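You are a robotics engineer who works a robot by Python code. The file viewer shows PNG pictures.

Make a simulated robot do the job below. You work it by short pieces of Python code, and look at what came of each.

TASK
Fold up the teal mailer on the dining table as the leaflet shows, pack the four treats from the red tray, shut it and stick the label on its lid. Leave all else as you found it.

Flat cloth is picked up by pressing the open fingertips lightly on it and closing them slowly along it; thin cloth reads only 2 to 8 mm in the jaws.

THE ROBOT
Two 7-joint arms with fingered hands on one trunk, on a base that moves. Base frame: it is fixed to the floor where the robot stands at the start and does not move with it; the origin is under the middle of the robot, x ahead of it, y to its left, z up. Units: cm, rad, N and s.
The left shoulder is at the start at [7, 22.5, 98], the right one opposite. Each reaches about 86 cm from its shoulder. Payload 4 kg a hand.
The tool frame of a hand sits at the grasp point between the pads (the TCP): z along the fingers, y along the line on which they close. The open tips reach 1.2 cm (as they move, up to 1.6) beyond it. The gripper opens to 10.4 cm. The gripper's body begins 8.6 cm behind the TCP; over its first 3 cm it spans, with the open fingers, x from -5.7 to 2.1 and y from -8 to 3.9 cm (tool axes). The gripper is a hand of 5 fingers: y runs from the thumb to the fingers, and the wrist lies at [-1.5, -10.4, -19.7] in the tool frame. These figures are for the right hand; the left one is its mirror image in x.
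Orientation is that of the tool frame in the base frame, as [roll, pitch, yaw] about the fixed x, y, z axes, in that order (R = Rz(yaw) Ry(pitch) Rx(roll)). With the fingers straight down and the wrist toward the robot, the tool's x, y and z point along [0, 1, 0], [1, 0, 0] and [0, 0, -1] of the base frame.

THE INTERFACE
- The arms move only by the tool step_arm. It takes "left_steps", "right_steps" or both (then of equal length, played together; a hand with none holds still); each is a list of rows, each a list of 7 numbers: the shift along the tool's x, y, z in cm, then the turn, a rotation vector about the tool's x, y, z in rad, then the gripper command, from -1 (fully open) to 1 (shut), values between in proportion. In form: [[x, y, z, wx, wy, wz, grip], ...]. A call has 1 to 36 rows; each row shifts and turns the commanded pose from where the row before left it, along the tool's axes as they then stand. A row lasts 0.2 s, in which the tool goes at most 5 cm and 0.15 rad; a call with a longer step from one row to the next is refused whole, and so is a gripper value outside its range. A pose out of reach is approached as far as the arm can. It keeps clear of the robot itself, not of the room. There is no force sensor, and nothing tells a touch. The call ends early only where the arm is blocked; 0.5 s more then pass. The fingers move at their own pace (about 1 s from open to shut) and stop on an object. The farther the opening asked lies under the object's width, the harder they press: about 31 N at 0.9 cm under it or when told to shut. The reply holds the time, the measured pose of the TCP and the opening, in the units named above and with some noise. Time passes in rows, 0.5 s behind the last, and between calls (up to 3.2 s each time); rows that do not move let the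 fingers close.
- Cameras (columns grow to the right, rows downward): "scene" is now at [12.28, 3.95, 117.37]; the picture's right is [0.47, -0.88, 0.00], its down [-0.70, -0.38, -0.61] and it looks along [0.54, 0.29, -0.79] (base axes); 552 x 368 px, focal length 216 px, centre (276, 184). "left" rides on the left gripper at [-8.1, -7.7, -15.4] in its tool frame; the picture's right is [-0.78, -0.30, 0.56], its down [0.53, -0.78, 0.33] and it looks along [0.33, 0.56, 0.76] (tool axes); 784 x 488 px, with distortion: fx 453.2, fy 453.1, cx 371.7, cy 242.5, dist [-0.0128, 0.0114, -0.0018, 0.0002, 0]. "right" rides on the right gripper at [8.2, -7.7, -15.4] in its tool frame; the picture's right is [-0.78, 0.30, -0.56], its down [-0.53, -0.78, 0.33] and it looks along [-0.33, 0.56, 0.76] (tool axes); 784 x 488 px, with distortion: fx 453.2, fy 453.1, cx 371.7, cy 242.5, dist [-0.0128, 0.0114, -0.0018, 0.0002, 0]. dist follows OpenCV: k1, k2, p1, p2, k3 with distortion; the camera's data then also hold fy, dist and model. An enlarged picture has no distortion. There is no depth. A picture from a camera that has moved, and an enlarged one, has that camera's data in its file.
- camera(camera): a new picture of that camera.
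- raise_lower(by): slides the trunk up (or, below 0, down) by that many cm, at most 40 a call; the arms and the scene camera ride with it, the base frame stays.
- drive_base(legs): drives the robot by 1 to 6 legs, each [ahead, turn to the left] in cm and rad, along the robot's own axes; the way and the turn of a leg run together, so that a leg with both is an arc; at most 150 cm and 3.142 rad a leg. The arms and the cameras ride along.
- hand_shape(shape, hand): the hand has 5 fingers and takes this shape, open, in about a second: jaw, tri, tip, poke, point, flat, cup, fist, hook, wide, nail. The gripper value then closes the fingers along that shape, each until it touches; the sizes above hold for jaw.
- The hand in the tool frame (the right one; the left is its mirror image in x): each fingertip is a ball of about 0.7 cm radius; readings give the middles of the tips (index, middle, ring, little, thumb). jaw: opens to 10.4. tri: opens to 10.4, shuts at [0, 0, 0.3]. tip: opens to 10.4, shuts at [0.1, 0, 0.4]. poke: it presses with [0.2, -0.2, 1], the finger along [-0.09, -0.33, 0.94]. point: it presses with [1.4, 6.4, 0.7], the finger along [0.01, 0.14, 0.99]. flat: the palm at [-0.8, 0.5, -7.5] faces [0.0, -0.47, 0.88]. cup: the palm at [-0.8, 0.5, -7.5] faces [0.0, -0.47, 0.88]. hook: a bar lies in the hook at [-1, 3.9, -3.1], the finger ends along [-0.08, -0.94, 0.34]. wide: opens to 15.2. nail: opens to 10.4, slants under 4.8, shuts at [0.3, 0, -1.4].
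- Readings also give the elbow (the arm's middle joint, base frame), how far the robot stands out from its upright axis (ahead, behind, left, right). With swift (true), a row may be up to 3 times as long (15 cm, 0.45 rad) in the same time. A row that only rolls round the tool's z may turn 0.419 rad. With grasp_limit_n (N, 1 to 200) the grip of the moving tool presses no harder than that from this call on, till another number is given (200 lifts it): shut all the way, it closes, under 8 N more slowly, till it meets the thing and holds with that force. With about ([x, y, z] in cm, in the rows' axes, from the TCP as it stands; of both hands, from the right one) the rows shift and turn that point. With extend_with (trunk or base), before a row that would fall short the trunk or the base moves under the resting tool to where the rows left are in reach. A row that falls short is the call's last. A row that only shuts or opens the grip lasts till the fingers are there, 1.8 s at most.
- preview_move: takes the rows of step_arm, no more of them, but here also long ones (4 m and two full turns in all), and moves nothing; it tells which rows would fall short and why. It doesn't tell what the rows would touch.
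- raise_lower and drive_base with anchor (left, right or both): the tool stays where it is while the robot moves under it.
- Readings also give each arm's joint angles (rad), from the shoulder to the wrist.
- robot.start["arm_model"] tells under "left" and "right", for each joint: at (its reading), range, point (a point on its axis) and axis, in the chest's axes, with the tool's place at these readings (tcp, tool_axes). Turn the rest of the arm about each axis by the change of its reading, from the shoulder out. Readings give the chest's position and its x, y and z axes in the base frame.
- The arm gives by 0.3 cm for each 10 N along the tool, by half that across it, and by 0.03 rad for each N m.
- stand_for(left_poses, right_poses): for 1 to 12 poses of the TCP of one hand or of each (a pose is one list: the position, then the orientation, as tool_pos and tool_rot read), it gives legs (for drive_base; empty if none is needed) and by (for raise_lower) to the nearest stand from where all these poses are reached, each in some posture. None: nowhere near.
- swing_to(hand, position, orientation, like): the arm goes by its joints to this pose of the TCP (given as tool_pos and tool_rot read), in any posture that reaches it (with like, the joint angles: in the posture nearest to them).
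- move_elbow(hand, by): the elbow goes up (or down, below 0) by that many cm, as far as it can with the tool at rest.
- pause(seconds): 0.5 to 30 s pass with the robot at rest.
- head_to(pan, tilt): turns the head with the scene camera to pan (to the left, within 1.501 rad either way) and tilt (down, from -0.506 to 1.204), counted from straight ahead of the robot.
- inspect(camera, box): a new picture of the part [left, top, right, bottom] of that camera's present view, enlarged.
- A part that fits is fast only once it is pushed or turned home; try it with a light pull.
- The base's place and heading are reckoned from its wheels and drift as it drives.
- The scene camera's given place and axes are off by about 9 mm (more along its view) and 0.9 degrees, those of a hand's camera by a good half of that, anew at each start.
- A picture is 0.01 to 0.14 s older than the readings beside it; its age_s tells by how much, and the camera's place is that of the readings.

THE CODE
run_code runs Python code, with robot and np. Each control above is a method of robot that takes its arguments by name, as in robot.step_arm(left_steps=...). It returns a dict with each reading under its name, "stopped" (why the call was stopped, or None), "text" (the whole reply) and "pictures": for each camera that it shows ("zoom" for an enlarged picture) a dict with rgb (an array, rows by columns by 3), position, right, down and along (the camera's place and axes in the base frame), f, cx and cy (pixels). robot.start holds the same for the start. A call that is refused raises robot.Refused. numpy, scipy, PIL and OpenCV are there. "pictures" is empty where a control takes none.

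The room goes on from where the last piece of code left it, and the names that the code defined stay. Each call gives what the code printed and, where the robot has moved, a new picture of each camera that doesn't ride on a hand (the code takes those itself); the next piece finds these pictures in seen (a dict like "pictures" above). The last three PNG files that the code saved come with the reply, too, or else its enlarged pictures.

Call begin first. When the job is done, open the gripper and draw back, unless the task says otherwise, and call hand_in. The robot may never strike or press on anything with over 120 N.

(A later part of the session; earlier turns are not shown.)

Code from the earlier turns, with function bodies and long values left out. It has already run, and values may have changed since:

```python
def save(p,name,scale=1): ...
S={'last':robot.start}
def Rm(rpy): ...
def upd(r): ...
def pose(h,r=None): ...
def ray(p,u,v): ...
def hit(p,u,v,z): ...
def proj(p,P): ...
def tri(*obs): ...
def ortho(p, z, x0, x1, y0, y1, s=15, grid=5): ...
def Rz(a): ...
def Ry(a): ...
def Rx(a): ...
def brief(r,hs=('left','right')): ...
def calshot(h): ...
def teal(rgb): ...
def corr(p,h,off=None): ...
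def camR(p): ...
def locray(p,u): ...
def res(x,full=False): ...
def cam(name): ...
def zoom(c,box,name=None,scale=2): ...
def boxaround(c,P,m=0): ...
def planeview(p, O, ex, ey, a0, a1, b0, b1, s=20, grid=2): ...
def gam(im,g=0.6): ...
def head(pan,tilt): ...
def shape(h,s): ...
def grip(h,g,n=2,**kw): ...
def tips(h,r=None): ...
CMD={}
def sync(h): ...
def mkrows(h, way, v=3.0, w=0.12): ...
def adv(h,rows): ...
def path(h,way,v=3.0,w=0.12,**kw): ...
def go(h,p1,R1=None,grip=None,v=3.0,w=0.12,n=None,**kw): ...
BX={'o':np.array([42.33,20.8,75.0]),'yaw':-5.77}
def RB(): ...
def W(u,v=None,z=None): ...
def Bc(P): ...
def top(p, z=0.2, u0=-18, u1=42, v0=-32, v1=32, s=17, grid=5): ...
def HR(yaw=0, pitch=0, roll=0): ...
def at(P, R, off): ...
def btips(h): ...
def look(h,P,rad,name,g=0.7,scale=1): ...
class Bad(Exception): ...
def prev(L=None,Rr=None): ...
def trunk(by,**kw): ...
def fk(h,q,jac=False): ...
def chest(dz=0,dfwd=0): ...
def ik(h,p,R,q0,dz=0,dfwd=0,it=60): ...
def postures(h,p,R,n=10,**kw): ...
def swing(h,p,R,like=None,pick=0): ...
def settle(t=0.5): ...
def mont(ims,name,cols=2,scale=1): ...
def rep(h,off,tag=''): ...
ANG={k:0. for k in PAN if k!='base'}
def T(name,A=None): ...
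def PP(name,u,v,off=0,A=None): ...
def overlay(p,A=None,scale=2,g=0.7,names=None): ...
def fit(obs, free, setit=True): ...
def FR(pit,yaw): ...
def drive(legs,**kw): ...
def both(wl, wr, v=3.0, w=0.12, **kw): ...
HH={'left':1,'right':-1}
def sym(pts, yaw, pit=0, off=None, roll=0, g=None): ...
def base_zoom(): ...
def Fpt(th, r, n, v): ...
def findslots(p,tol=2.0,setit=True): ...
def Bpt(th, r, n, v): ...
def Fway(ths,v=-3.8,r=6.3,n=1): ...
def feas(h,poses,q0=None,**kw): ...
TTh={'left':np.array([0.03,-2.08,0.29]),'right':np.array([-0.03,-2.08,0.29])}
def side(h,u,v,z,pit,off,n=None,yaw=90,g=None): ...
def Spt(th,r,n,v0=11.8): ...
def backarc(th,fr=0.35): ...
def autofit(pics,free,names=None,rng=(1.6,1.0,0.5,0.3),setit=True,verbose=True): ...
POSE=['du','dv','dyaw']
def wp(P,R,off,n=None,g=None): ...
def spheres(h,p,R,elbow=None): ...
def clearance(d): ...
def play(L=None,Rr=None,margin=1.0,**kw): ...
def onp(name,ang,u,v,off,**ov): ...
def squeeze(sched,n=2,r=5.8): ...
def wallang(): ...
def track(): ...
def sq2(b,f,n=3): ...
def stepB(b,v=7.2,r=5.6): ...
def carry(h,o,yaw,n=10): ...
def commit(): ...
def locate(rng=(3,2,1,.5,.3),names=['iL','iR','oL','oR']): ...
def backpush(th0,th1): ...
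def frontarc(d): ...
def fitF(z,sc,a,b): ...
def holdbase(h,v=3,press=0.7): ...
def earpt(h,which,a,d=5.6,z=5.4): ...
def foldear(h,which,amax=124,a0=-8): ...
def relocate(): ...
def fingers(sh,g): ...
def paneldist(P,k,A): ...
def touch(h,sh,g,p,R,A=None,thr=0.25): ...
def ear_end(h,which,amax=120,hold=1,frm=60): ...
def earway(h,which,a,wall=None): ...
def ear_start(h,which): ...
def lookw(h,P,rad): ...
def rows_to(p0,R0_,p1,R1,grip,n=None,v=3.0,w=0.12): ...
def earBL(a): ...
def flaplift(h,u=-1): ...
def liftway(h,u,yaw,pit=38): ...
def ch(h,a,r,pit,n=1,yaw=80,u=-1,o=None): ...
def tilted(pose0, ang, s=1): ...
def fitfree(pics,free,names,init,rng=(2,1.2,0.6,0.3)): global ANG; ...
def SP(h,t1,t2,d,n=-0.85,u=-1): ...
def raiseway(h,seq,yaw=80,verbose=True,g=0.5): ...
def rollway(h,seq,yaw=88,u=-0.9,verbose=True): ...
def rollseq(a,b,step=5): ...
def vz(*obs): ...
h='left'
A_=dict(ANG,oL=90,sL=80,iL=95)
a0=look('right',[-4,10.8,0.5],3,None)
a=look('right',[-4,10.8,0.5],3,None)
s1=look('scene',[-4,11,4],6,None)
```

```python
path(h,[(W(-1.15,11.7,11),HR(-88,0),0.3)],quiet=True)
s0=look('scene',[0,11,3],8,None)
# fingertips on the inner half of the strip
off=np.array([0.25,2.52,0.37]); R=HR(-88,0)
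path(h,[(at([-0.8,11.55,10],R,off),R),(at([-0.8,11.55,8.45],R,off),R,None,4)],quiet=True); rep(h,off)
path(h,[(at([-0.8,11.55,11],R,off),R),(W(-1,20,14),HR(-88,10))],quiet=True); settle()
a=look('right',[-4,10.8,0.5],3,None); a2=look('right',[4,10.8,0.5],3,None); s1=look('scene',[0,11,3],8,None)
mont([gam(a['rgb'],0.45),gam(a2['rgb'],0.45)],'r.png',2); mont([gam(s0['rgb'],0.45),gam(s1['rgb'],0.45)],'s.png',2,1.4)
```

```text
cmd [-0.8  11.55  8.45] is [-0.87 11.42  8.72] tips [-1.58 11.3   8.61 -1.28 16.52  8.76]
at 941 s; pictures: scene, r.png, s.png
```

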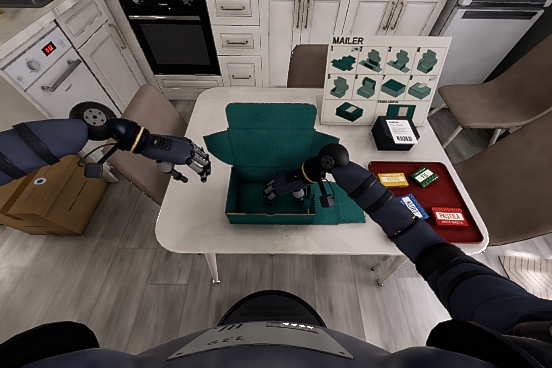

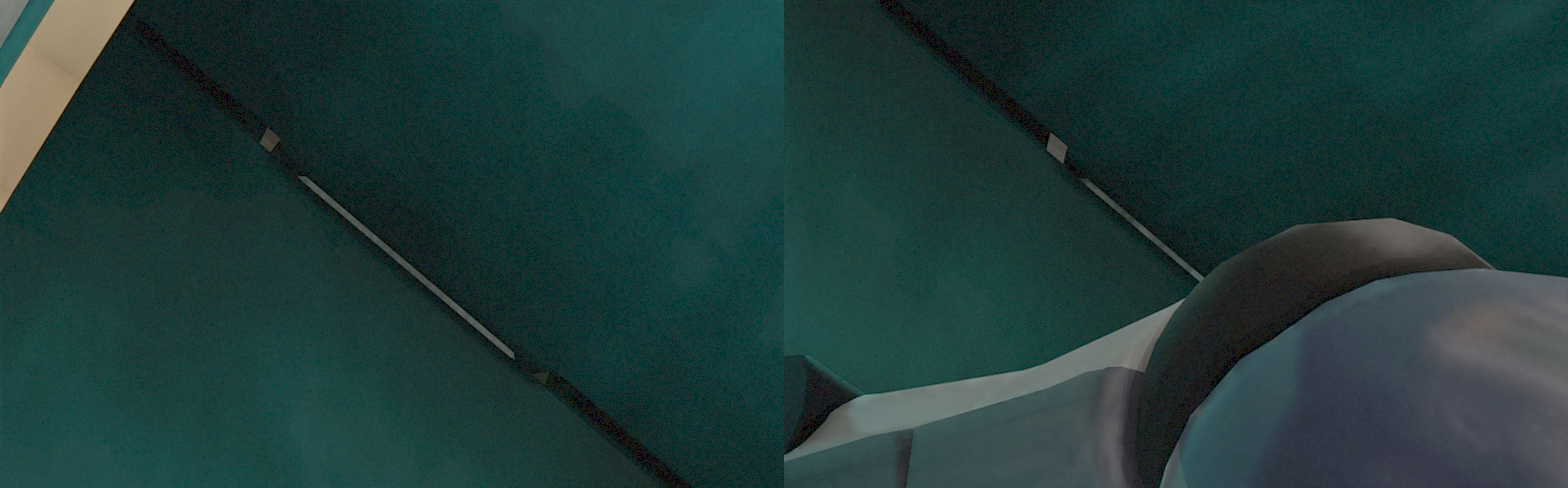

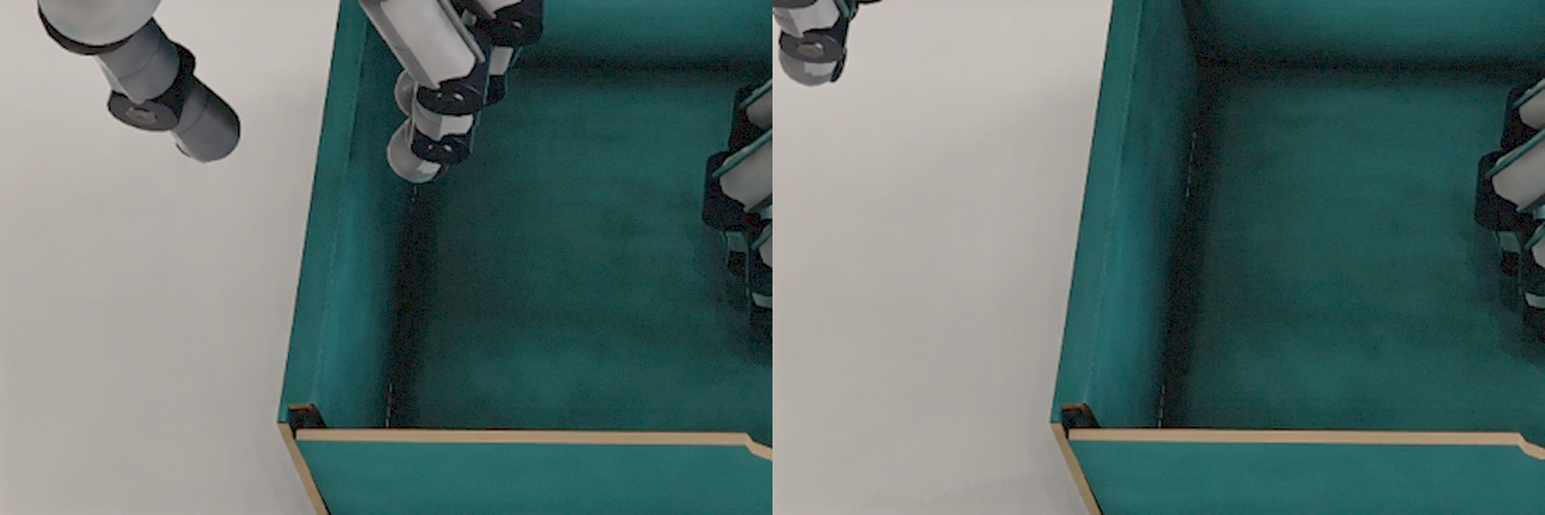

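```python
ANG.update(oL=90,sL=90,iL=90)
p,R=CMD['right']; path('right',[(p+[0,0,12],R),(W(-1,-24,14),HR(84,15))],quiet=True)
shape('right','tip'); grip('right',0.5)
shape('left','tip'); grip('left',0.3)
z0=look('scene',[2,0,8],27,None); r_=cam('right'); l_=cam('left')
autofit([z0,r_,l_],POSE,['oR','iR','oL'],rng=(1.2,.6,.3)); print(BX)
autofit([z0,r_,l_],['B','lid','F','tuck'],['B','lid','F','tuck','dL','dR'],rng=(2,1,.5,.3))
save(overlay(z0,scale=1.5),'s.png'); save(overlay(r_,scale=1),'r.png')
```

```text
{'du': 0.1, 'dv': -0.13, 'dyaw': 0.14} n 178 med 0.082
{'o': array([39.43, 21.42, 75.  ]), 'yaw': np.float64(-4.906980452704166)}
{'B': 87.95, 'lid': 1.16, 'F': 91.12, 'tuck': -2.04} n 151 med 0.092
at 950 s; pictures: scene, s.png, r.png
```

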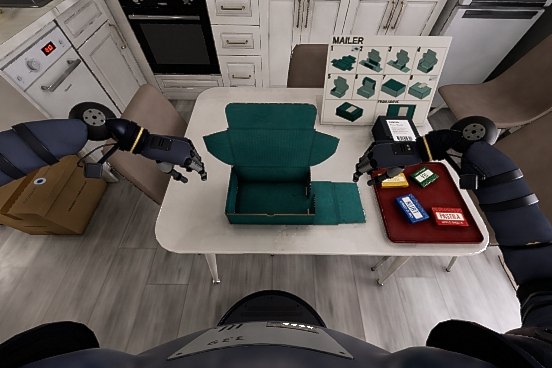

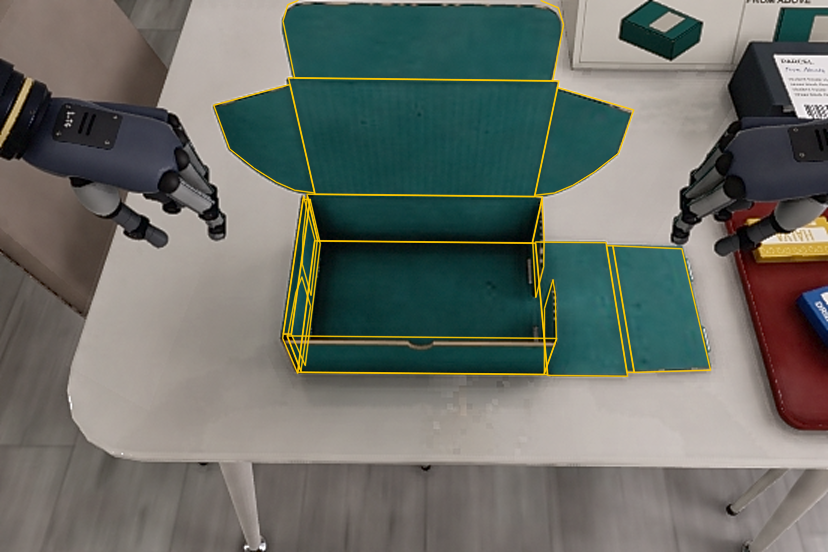

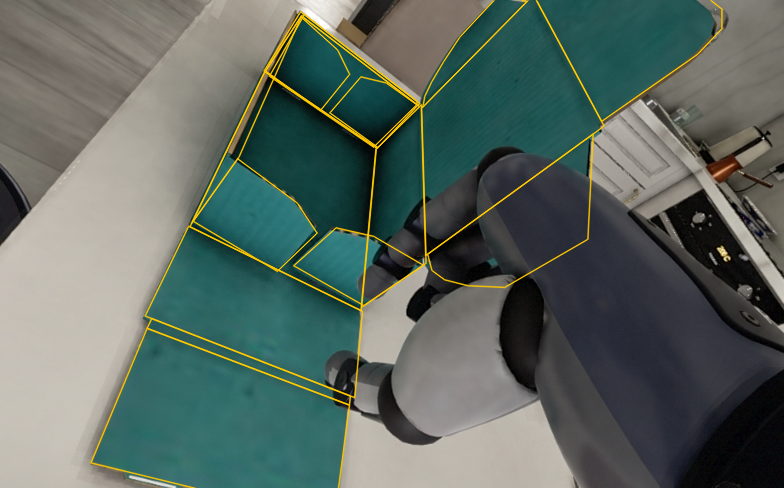

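```python
ANG['F']=87
Pe=PP('eBR',12.8,-16.9,0); print(Pe)
R=HR(-88,0,10); p=at(Pe,R,[0,0,0.35]); print(Bc(p+R@np.array([0,0,-10])),touch('left','tip',0.3,p,R,thr=1.2))
o=TTh['right']
wr=[side('right',-1,31.5,9,35,o,None,86),side('right',-1,30.5,2.8,40,o,None,86),side('right',-1,25.8,2.0,40,o,None,86)]
rows=mkrows('right',wr); print(len(rows),{k:v for k,v in clearance({'right':rows}).items() if v[0]<8},prev(Rr=rows))
for w in wr[1:]:
    P,r,nm=fingers('tip',0.5); P=w[0]+P@w[1].T; m=P[:,1]<-10; print(np.min((P[:,2]-r)[m])-75 if m.any() else None)
path('left',[(W(0,8,14),HR(-88,0,5)),(p+RB()@np.array([-1.2,0,6.5]),R),(p,R)],v=2.5); settle()
a=look('left',Pe,6,None); save(gam(a['rgb']),'l.png')
```

```text
[  2.84 -11.62   5.38]
[  1.04 -11.68  15.57] ['eBR:m2.0 0.6']
8 {'r-tray': (3.0, 7, 13), 'r-table': (6.3, 7, 13)} []
2.9125693308746605
6.264024712228689
l [  2.75 -11.58   5.56] err [-0.03  0.04 -0.16] rot [ 0.1  0.  -0.2] w 3.6 t 953.4
at 954 s; pictures: scene, l.png
```

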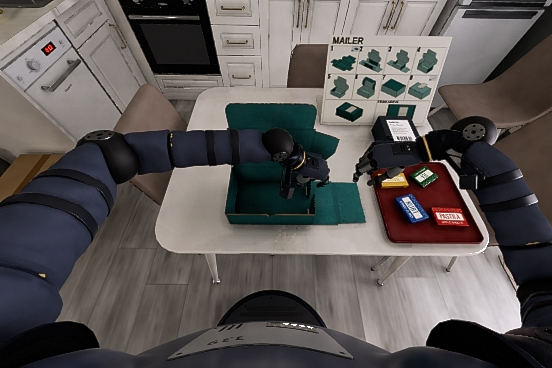

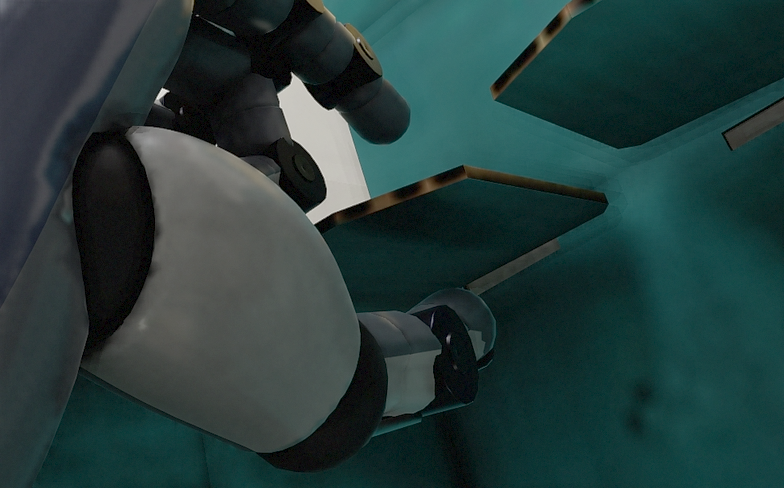

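```python
path('right',[side('right',-1,31,9,35,o,None,86),side('right',-1,30.3,3.2,40,o,None,86)],v=2.5,quiet=True)
grip('left',1,n=4,grasp_limit_n=10)
P_pinch=(CMD['left'][0].copy(),CMD['left'][1].copy())
path('left',[tilted(P_pinch,3.5,-1)+(None,3),tilted(P_pinch,7,-1)+(None,3),tilted(P_pinch,10,-1)+(None,3)]); settle()
b=cam('right'); save(gam(b['rgb']),'r.png')
z=look('scene',[0,-18,4],15,'s.png',scale=1.3)
fitfree([z,b],['dr','dp','dz','du','dv','dyaw','oR','iR'],['oR','iR'],dict(dr=-8,dz=1.5,oR=-2))
```

```text
l [  2.8  -10.23   9.72] err [ 0.03  0.04 -0.05] rot [ 0.3 -0.  -0.1] w 0.0 t 960.5
{'dr': -6.89, 'dp': 0.69, 'dz': 2.65, 'du': 0.28, 'dv': 0.2, 'dyaw': -0.49, 'oR': -3.36, 'iR': -2.61} n 58 med 0.013
at 961 s; pictures: scene, r.png, s.png
```

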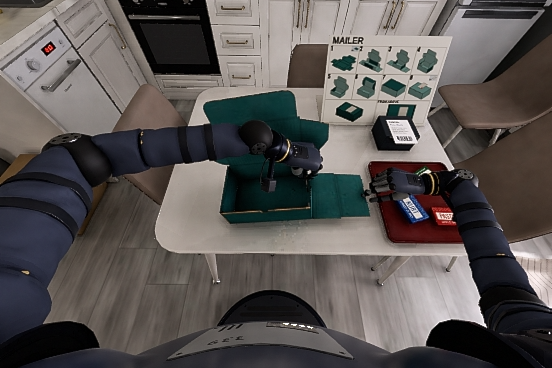

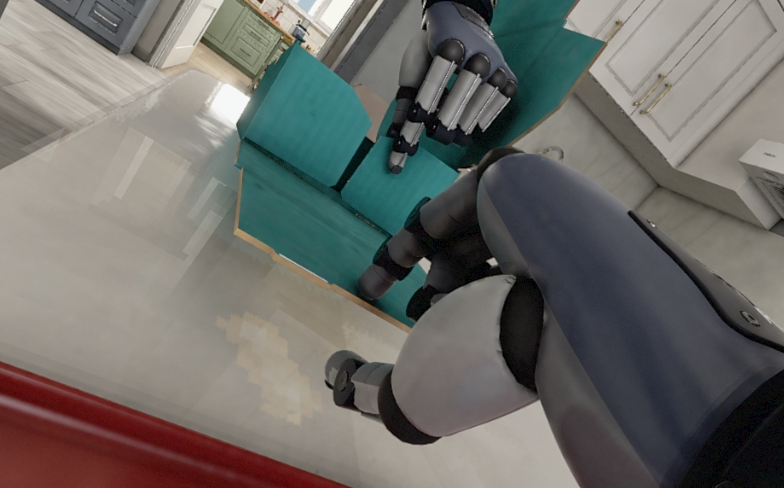

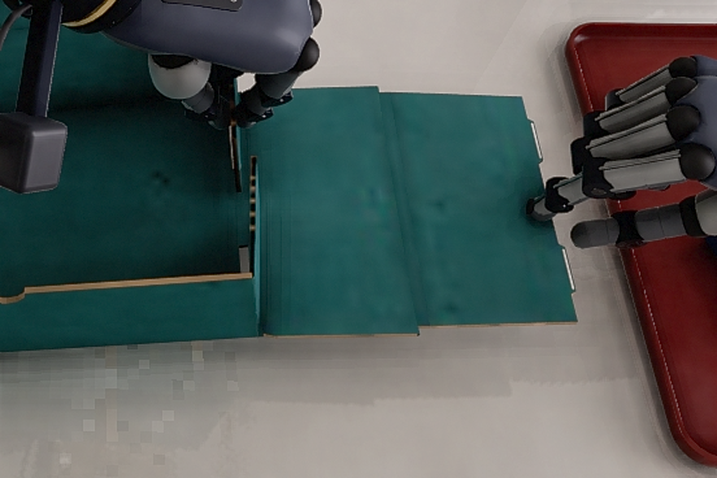

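```python
path('right',[side('right',-1,28,2.7,42,o,None,86),side('right',-1,25.9,2.6,42,o,None,86)],v=1.5,quiet=True); settle()
b0=cam('right')
both([tilted(P_pinch,5,-1)+(None,3),tilted(P_pinch,0,-1)+(None,3)],[side('right',-1,25.8,2.1,42,o,3,86),side('right',-1,25.8,1.6,42,o,3,86)],quiet=True); settle()
grip('left',0.3,n=3,grasp_limit_n=25)
p,R=CMD['left']
path('left',[(p+RB()@np.array([-1.2,0,6.5]),R),(W(-0.8,4,12),HR(-88))],quiet=True)
shape('left','jaw'); grip('left',-0.4)
z0=look('scene',[2,-5,6],24,None); save(overlay(z0,scale=1.3),'s.png')
b=cam('right'); mont([gam(b0['rgb']),gam(b['rgb'])],'r.png',2)
fitfree([z0,b],['du','dv','dyaw','oR','iR','dr'],['oL','oR','iR'],dict(oR=7,iR=9))
```

```text
{'du': 0.93, 'dv': 1.12, 'dyaw': -4.33, 'oR': 7.51, 'iR': 6.85, 'dr': 0.23} n 71 med 0.013
at 972 s; pictures: scene, s.png, r.png
```

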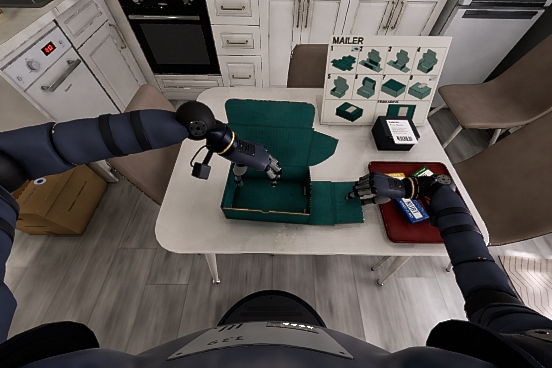

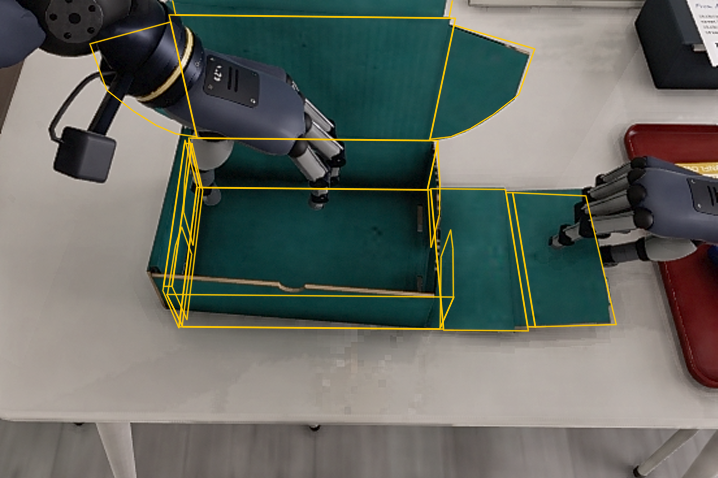

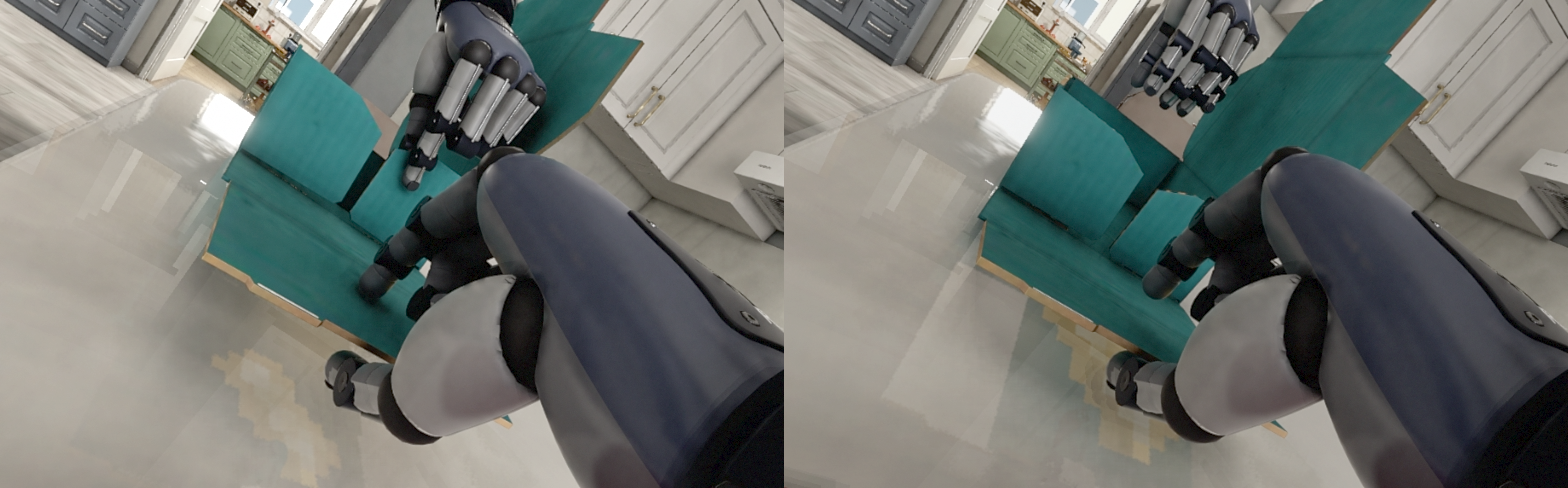

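```python
BX['o']=W(0.93,1.12,0); BX['yaw']+=-4.33; ANG.update(oR=7.5,iR=7)
path('left',[(W(-0.8,4,12),HR(-88)),(W(-0.8,4,3),HR(-88))],quiet=True); go('left',W(-0.8,4,0.6),v=0.8,quiet=True); settle()
z0=look('scene',[2,-4,8],27,None); b=cam('right')
autofit([z0,b],POSE+['oR','iR'],['oL','oR','iR'],rng=(1.2,.6,.3)); print(BX)
autofit([z0,b],['B','lid','tuck'],['B','lid','tuck','dL','dR'],rng=(2,1,.5,.3))
save(overlay(z0,scale=1.3),'s.png'); save(overlay(b,scale=1),'r.png'); print(btips('right'))
```

```text
{'du': 0.02, 'dv': -0.12, 'dyaw': 0.15, 'oR': 6.43, 'iR': 7.98} n 75 med 0.032
{'o': array([40.45, 22.34, 75.  ]), 'yaw': np.float64(-9.082898795948486)}
{'B': 88.32, 'lid': 0.18, 'tuck': -0.01} n 116 med 0.047
[[  0.13 -23.56   4.33]
 [  1.06 -28.76   6.59]
 [  2.63 -29.49   7.01]
 [  3.87 -30.04   7.37]
 [  0.12 -26.75   1.78]]
at 975 s; pictures: scene, s.png, r.png
```

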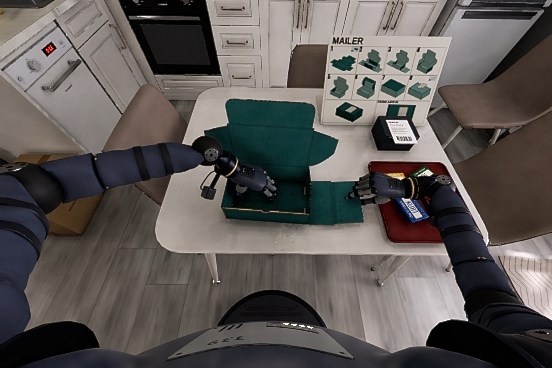

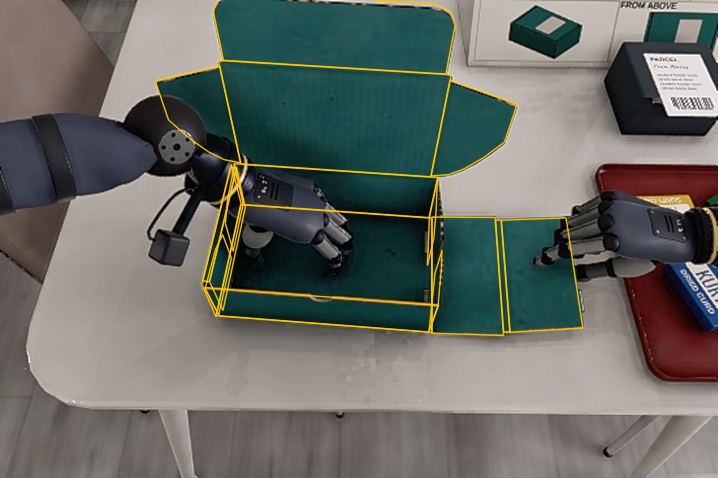

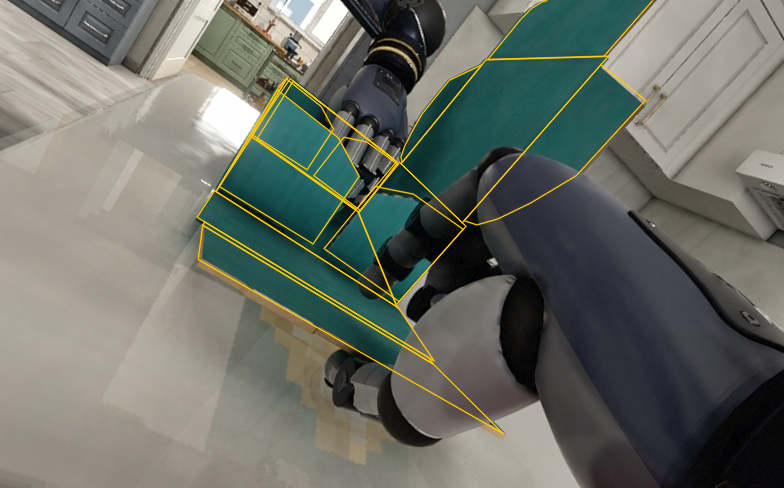

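```python
def raiseway(h,seq,yaw=80,verbose=True,g=0.5,u=-1):
    way=[]
    for t1,t2,d,pit,n in seq:
        P,A=SP(h,t1,t2,d,u=u); w=side(h,P[0],abs(P[1]),P[2],pit,TTh[h],n,yaw); way.append(w)
        if verbose: print(t1,t2,P,touch(h,'tip',g,w[0],w[1],A,thr=0.5))
    return way
h='right'
seq=[(13,11,5.9,42,3),(24,15,5.7,42,2),(37,18,5.6,38,2),(52,19,5.5,30,2),(67,20,5.4,22,2)]
way=raiseway(h,seq,yaw=82,u=-0.4); path(h,way,quiet=True); rep(h,TTh[h])
z0=look('scene',[0,-12,7],18,None); b=cam('right')
ANG.update(oR=67,sR=10,iR=10)
save(overlay(z0,scale=1.3),'s.png'); save(overlay(b,scale=1),'r.png')
```

```text
13 11 [ -0.4  -26.15   3.75] ['iR:t2.0 -0.3']
24 15 [ -0.4  -24.84   6.61] ['iR:ttip -0.0']
37 18 [ -0.4  -22.77   9.45] ['iR:ttip -0.0']
52 19 [ -0.4  -19.88  11.84] ['iR:ttip -0.0']
67 20 [ -0.4  -16.49  13.36] ['iR:ttip -0.0']
 cmd [ -0.4  -16.49  13.36] is [ -0.41 -16.43  13.4 ] tips [  0.09 -12.62  14.81  -0.38 -16.43  13.43]
at 978 s; pictures: scene, s.png, r.png
```

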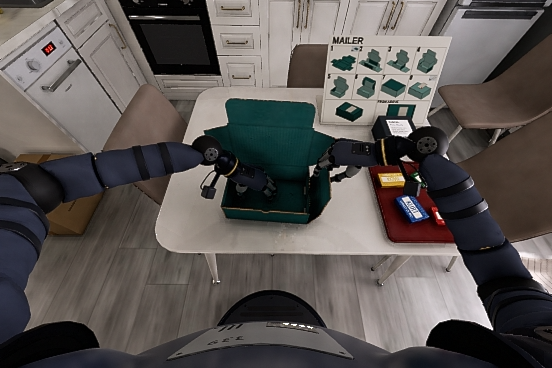

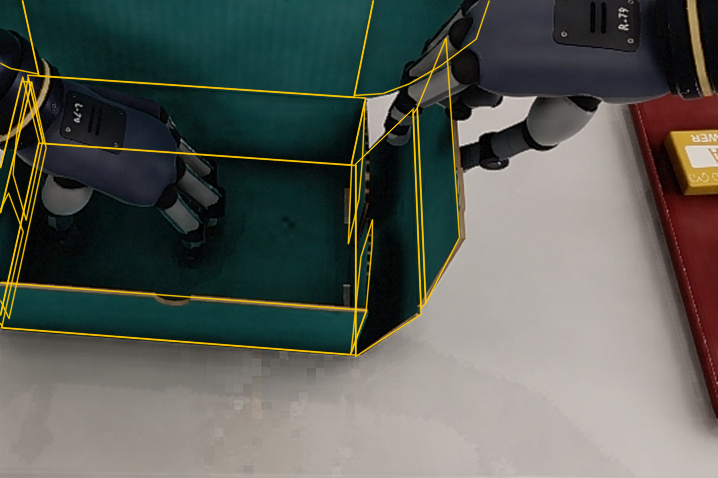

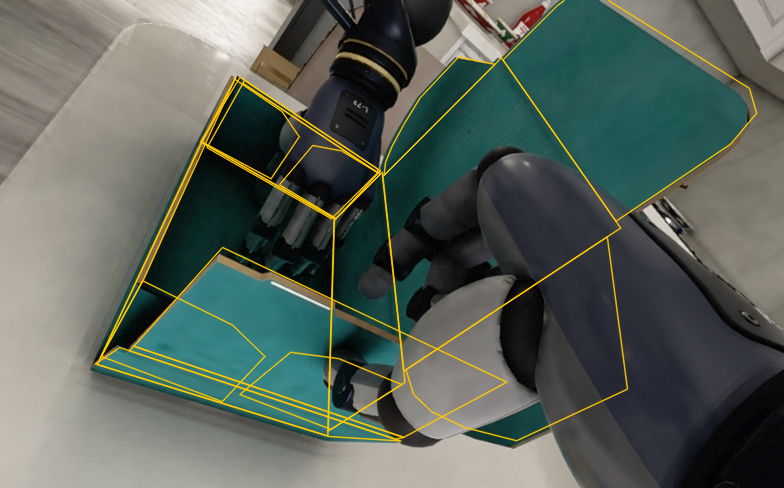

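```python
seq=[(79,22,5.4,15,2),(90,26,5.4,12,2),(91,38,5.4,10,2),(91,52,5.4,8,2),(91,68,5.3,16,2)]
way=raiseway(h,seq,yaw=82,u=-0.5,verbose=False); path(h,way,quiet=True); rep(h,TTh[h])
z0=look('scene',[0,-10,7],14,None); b=cam('right'); l_=cam('left')
ANG.update(oR=91,sR=34,iR=34,eFR=90)
N_=['oR','iR','F','B']
save(overlay(z0,scale=1.3,names=N_),'s.png'); save(overlay(b,scale=1,names=N_),'r.png'); save(gam(l_['rgb']),'l.png')
```

```text
cmd [-0.5  -6.97 11.22] is [-0.46 -6.87 11.42] tips [ 0.06 -2.94 12.41 -0.53 -6.71 11.62]
at 981 s; pictures: scene, s.png, r.png, l.png
```

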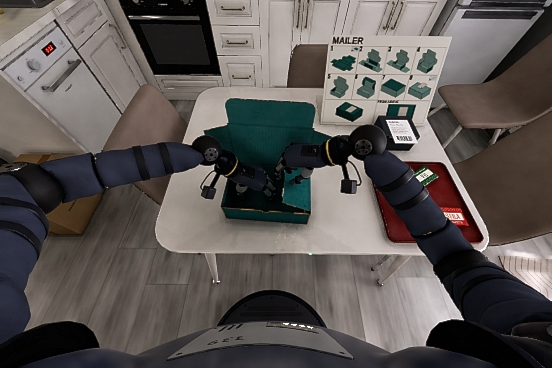

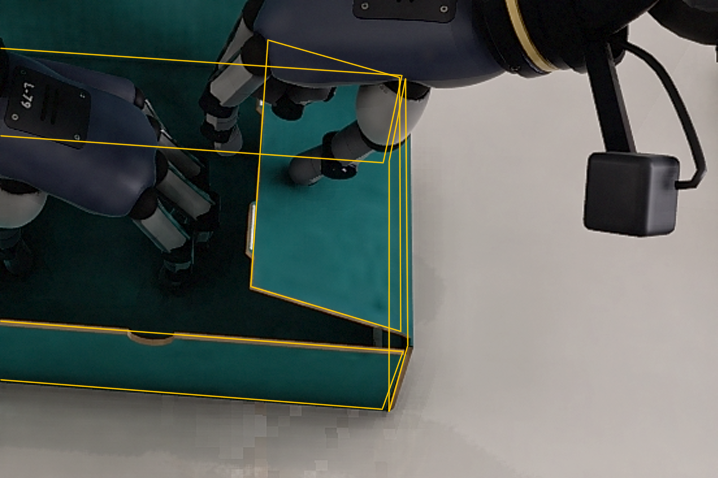

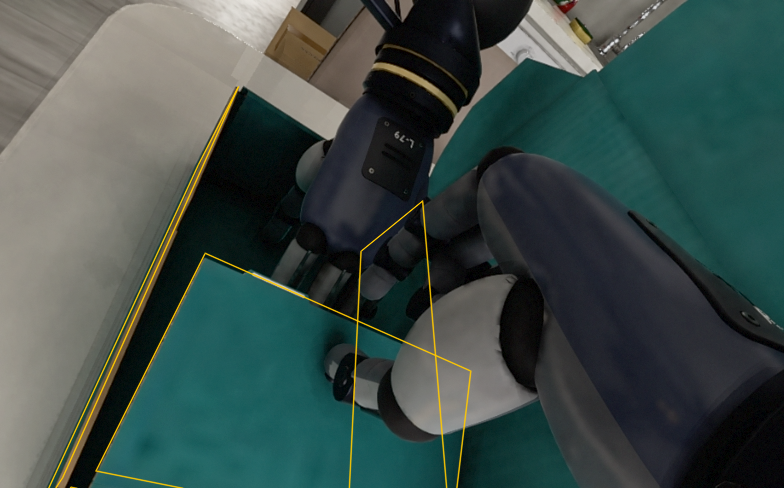

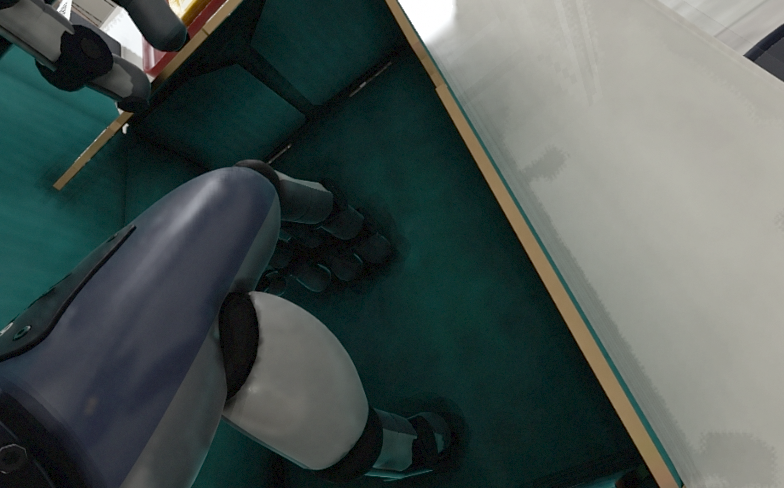

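```python
way=raiseway(h,[(91,84,5.2,24,2),(91,100,5.1,30,2)],yaw=82,u=-0.5,verbose=False); path(h,way,quiet=True); rep(h,TTh[h])
z1=look('scene',[0,-10,7],14,None); ANG.update(oR=91,sR=50,iR=50); save(overlay(z1,scale=1.3,names=N_),'s1.png')
way=raiseway(h,[(90,86,5.2,24,2),(84,76,5.3,18,2),(74,68,5.4,15,2),(63,60,5.5,15,2),(56,56,5.7,20,2)],yaw=82,u=-0.5,verbose=False); path(h,way,quiet=True)
p,R=CMD[h]; path(h,[(p+[0,0,3.5],R),(p+RB()@np.array([0,-8,4]),R)],quiet=True)
shape(h,'jaw'); grip(h,-0.3)
z0=look('scene',[0,-8,7],20,None); b=cam('right')
ANG.update(oR=58,sR=26,iR=31)
autofit([z0,b],['oR','sR'],['oR','iR'],rng=(1,.5,.3))
save(overlay(z0,scale=1.3,names=N_+['oL']),'s.png'); save(overlay(b,scale=1,names=N_),'r.png')
```

```text
cmd [-0.5  -6.3   8.25] is [-0.49 -6.2   8.25] tips [-0.02 -2.62 10.17 -0.5  -6.21  8.25]
{'oR': 60.18, 'sR': 27.89} n 73 med 0.11
at 989 s; pictures: scene, s1.png, s.png, r.png
```

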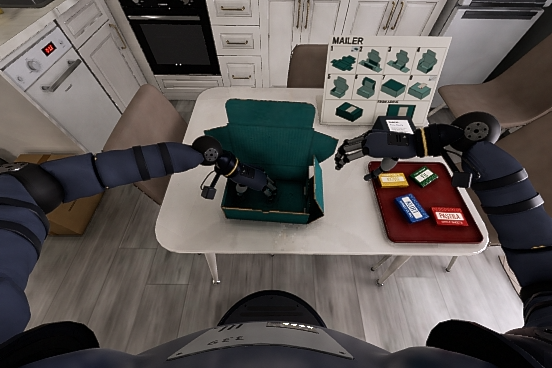

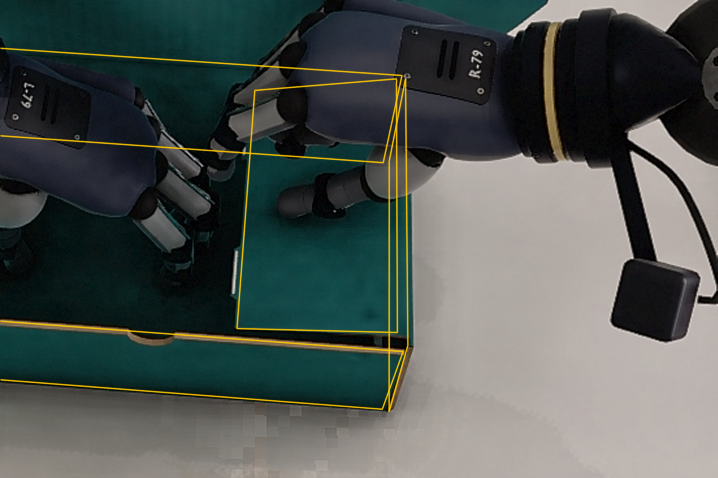

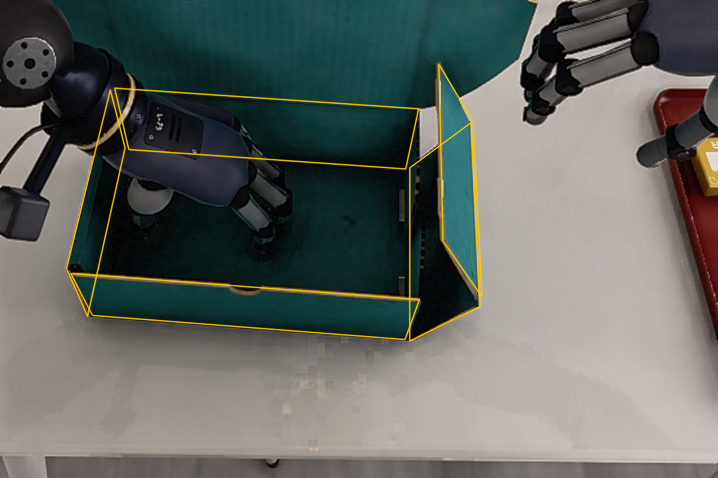

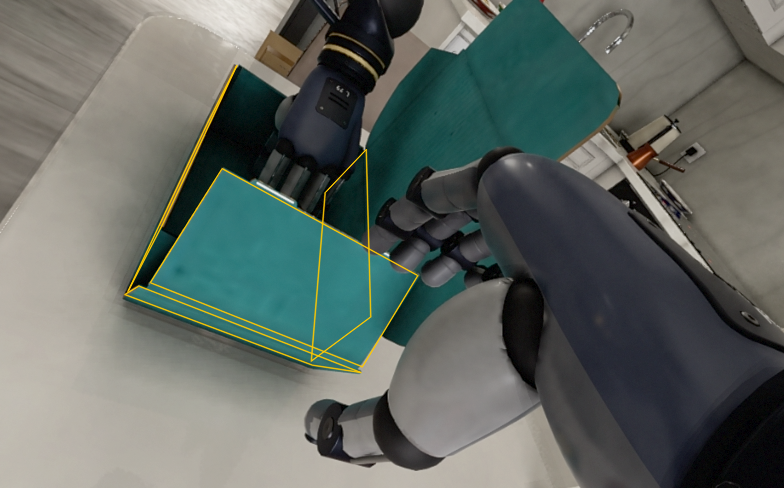

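```python
seqA=[(60,58,5.7,-3,30,None,None),(60,58,5.7,-0.85,30,None,3),(71,67,5.7,-.85,30,None,2),(83,75,5.7,-.85,30,None,2),(91,85,5.7,-.85,28,13.3,3),(91,103,5.7,-.85,25,13.05,3),(91,112,5.7,-.85,23,13.0,1),(91,120,5.7,-.85,20,13.0,1)]
seqB=[(91,t,float(np.interp(t,[120,160],[5.7,6.0])),-.85,float(np.interp(t,[120,160],[20,-6])),12.97,1) for t in range(125,161,5)]
way=rollway(h,seqA+seqB); rows=mkrows(h,way)
print(len(rows),{k:v for k,v in clearance({h:rows}).items() if v[0]<8},prev(Rr=rows))
```

```text
60 58 [ -0.9  -16.04  14.05] g -0.31 thumb [ -1.4  -23.17  10.03] []
60 58 [ -0.9  -14.14  13.04] g -0.31 thumb [ -1.4  -21.28   9.02] ['iR:itip 0.0', 'iR:mtip 0.0', 'iR:rtip 0.3']
71 67 [ -0.9  -10.85  12.65] g -0.31 thumb [ -1.4  -17.99   8.64] ['iR:itip 0.0', 'iR:mtip 0.0', 'iR:rtip 0.4']
83 75 [-0.9  -7.78 11.42] g -0.31 thumb [ -1.4  -14.92   7.4 ] ['iR:itip 0.0', 'iR:mtip 0.0']
91 85 [-0.9  -5.91  9.7 ] g -0.34 thumb [ -1.41 -13.33   5.86] ['iR:itip 0.0', 'iR:mtip 0.0', 'iR:rtip 0.4']
91 103 [-0.9  -5.72  7.82] g -0.28 thumb [ -1.41 -13.08   4.49] ['oR:ttip 0.1', 'iR:itip 0.0', 'iR:mtip 0.0', 'iR:rtip 0.3']
91 112 [-0.9  -5.85  6.89] g -0.22 thumb [ -1.4  -13.03   3.94] ['eFR:ttip 0.4', 'oR:ttip 0.1', 'iR:itip 0.0', 'iR:mtip 0.0', 'iR:rtip 0.3']
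91 120 [-0.9  -6.08  6.08] g -0.15 thumb [ -1.39 -13.02   3.66] ['eFR:ttip 0.4', 'oR:ttip 0.1', 'iR:itip 0.0', 'iR:mtip 0.0', 'iR:rtip 0.3']
91 125 [-0.9  -6.25  5.58] g -0.08 thumb [ -1.39 -12.99   3.65] ['eFR:ttip 0.4', 'oR:ttip 0.1', 'iR:itip 0.0', 'iR:mtip 0.0', 'iR:rtip 0.3']
91 130 [-0.9  -6.46  5.09] g -0.02 thumb [ -1.38 -12.98   3.62] ['eFR:ttip 0.4', 'oR:ttip 0.1', 'iR:itip 0.0', 'iR:mtip 0.0', 'iR:rtip 0.2']
91 135 [-0.9  -6.71  4.61] g 0.05 thumb [ -1.37 -12.98   3.58] ['eFR:ttip 0.3', 'oR:ttip 0.1', 'iR:mtip 0.0', 'iR:itip 0.0', 'iR:rtip 0.2']
91 140 [-0.9  -7.01  4.17] g 0.12 thumb [ -1.36 -12.97   3.53] ['eFR:ttip 0.3', 'oR:ttip 0.0', 'iR:mtip 0.0', 'iR:itip 0.0', 'iR:rtip 0.2']
91 145 [-0.9  -7.35  3.74] g 0.19 thumb [ -1.35 -12.96   3.47] ['eFR:ttip 0.3', 'oR:ttip 0.0', 'iR:mtip 0.0', 'iR:itip 0.0', 'iR:rtip 0.2']
91 150 [-0.9  -7.72  3.35] g 0.27 thumb [ -1.33 -12.96   3.4 ] ['eFR:ttip 0.3', 'oR:ttip 0.0', 'iR:mtip -0.0', 'iR:itip 0.0', 'iR:rtip 0.2']
91 155 [-0.9  -8.13  2.99] g 0.34 thumb [ -1.32 -12.95   3.32] ['eFR:ttip 0.3', 'oR:ttip 0.0', 'iR:mtip -0.0', 'iR:itip 0.0', 'iR:rtip 0.2']
91 160 [-0.9  -8.57  2.66] g 0.42 thumb [ -1.3  -12.95   3.22] ['eFR:ttip 0.4', 'oR:ttip 0.1', 'iR:mtip 0.0', 'iR:itip 0.0', 'iR:rtip 0.2']
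25 {'hands': (5.5, 24, (np.int64(8), np.int64(8)))} []
at 989 s; pictures: scene
```

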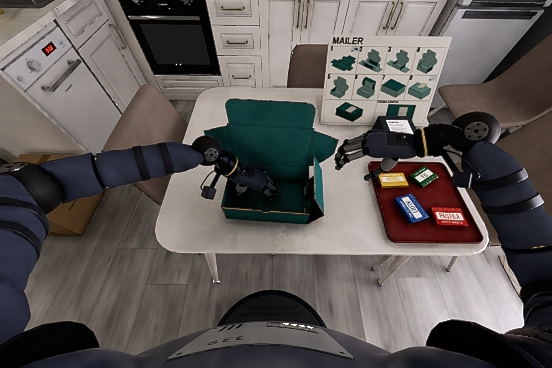

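```python
path(h,way,quiet=True); settle(); print(btips(h)[[0,1,4]].ravel(),S['last'][h+'_gripper_width'])
a=look('left',[-4,-9.5,1],3.5,None); s1=look('scene',[-3,-10,4],8,None)
save(gam(a['rgb'],0.45),'l.png'); save(gam(s1['rgb'],0.45),'s.png',1.5)
```

```text
[ -1.64  -8.94   2.83  -0.08  -8.77   2.87  -1.18 -12.76   3.38] 2.6
at 996 s; pictures: scene, l.png, s.png
```

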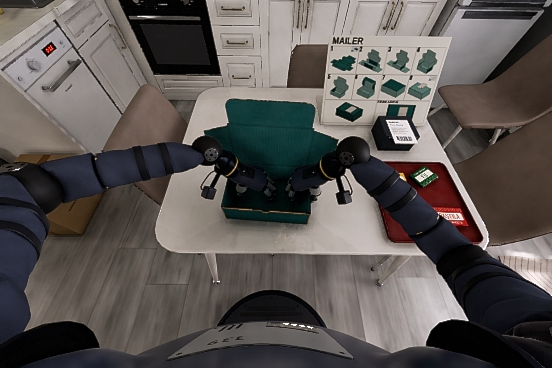

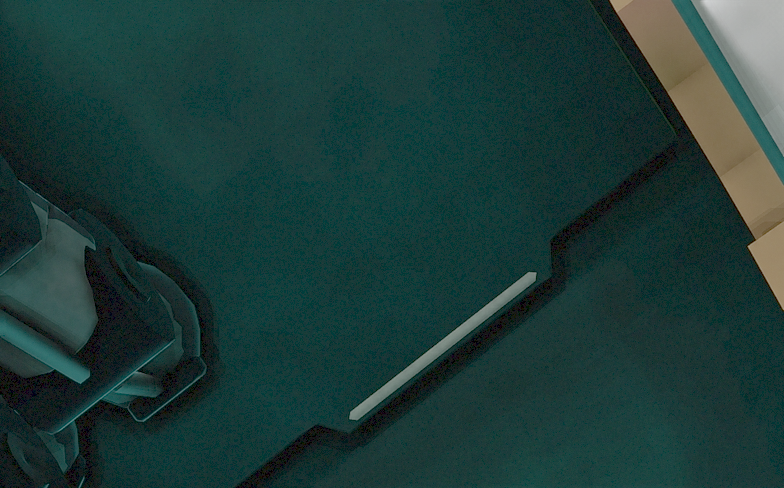

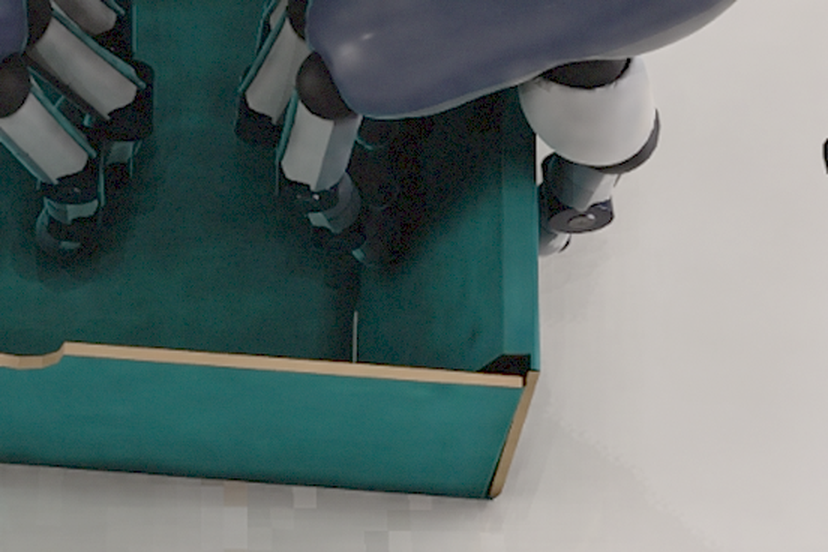

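```python
print(Bc(CMD[h][0]))
def st(v,z,pit,g=1,n=3):
    s=HH[h]; go(h,W(-1.15,s*v,z),HR(-s*88,pit),grip=g,n=n,quiet=True); settle(); print((v,z,pit),Bc(pose(h)[0]),btips(h)[[0,1,4]].ravel(),S['last'][h+'_gripper_width'])
st(11.15,3.35,-4)
st(11.35,3.55,5)
st(11.55,3.75,14)
a=look('left',[-4,-10.3,0.5],3,None); s1=look('scene',[-3,-10,4],8,None)
save(gam(a['rgb'],0.45),'l.png'); save(gam(s1['rgb'],0.45),'s.png',1.5)
```

```text
[ -1.22 -10.71   3.26]
(11.15, 3.35, -4) [ -1.21 -11.15   3.38] [ -1.77  -9.65   3.    -0.07  -9.6    3.04  -1.24 -12.6    3.33] 2.08
(11.35, 3.55, 5) [ -1.1  -11.45   3.34] [ -1.75 -10.36   3.12  -0.04 -10.34   3.14  -1.17 -12.31   3.18] 1.03
(11.55, 3.75, 14) [ -1.18 -11.53   3.46] [ -1.83 -10.42   3.4   -0.11 -10.36   3.4   -1.24 -12.36   3.17] 0.94
at 1001 s; pictures: scene, l.png, s.png
```

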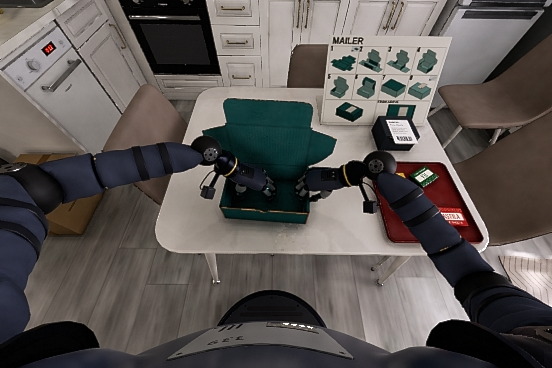

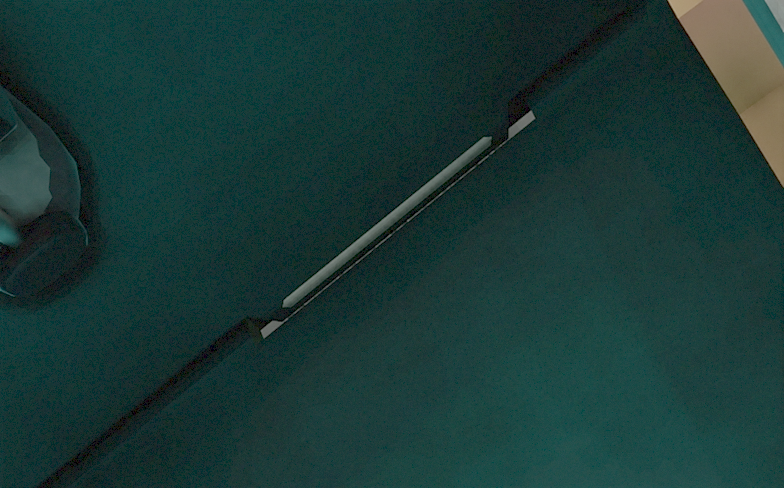

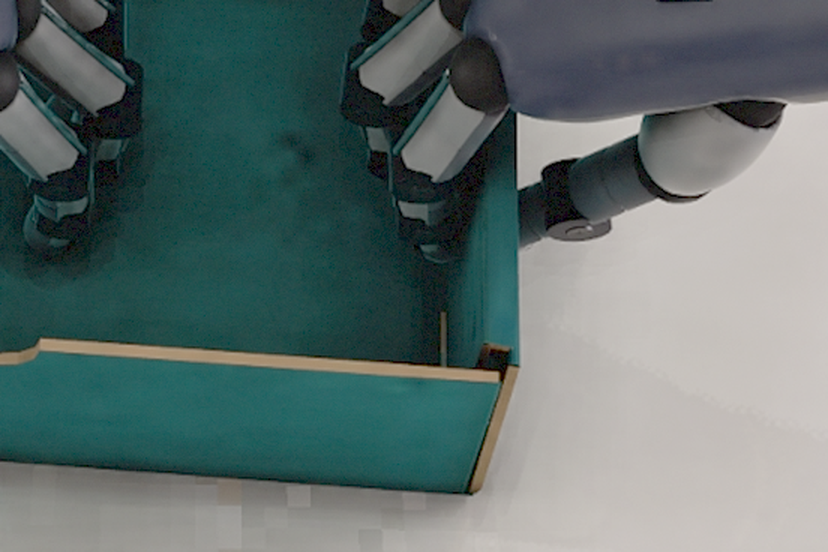

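```python
st(11.5,3.3,3); st(11.5,3.1,-7)
a0=look('left',[-4,-10.5,0.5],3,None)
sync(h); grip(h,0.3,n=3); settle(1)
a=look('left',[-4,-10.5,0.5],3,None)
path(h,[(W(-1.15,-11.5,11),HR(88,0),0.3)],quiet=True)
off=np.array([-0.25,2.52,0.37]); R=HR(88,0)
s0=look('scene',[0,-10,3],9,None)
a2=look('left',[4,-10.5,0.5],3,None)
mont([gam(a0['rgb'],0.45),gam(a['rgb'],0.45),gam(a2['rgb'],0.45)],'l.png',2); save(overlay(s0,g=0.45,scale=1.5,names=['F','oR']),'s.png')
```

```text
(11.5, 3.3, 3) [ -1.08 -11.41   3.38] [ -1.72 -10.53   3.17   0.02 -10.38   3.31  -1.1  -12.28   3.15] 0.99
(11.5, 3.1, -7) [ -1.06 -11.34   3.31] [ -1.7  -10.5    2.96   0.16 -10.37   3.05  -1.1  -12.32   3.3 ] 0.99
at 1007 s; pictures: scene, l.png, s.png
```

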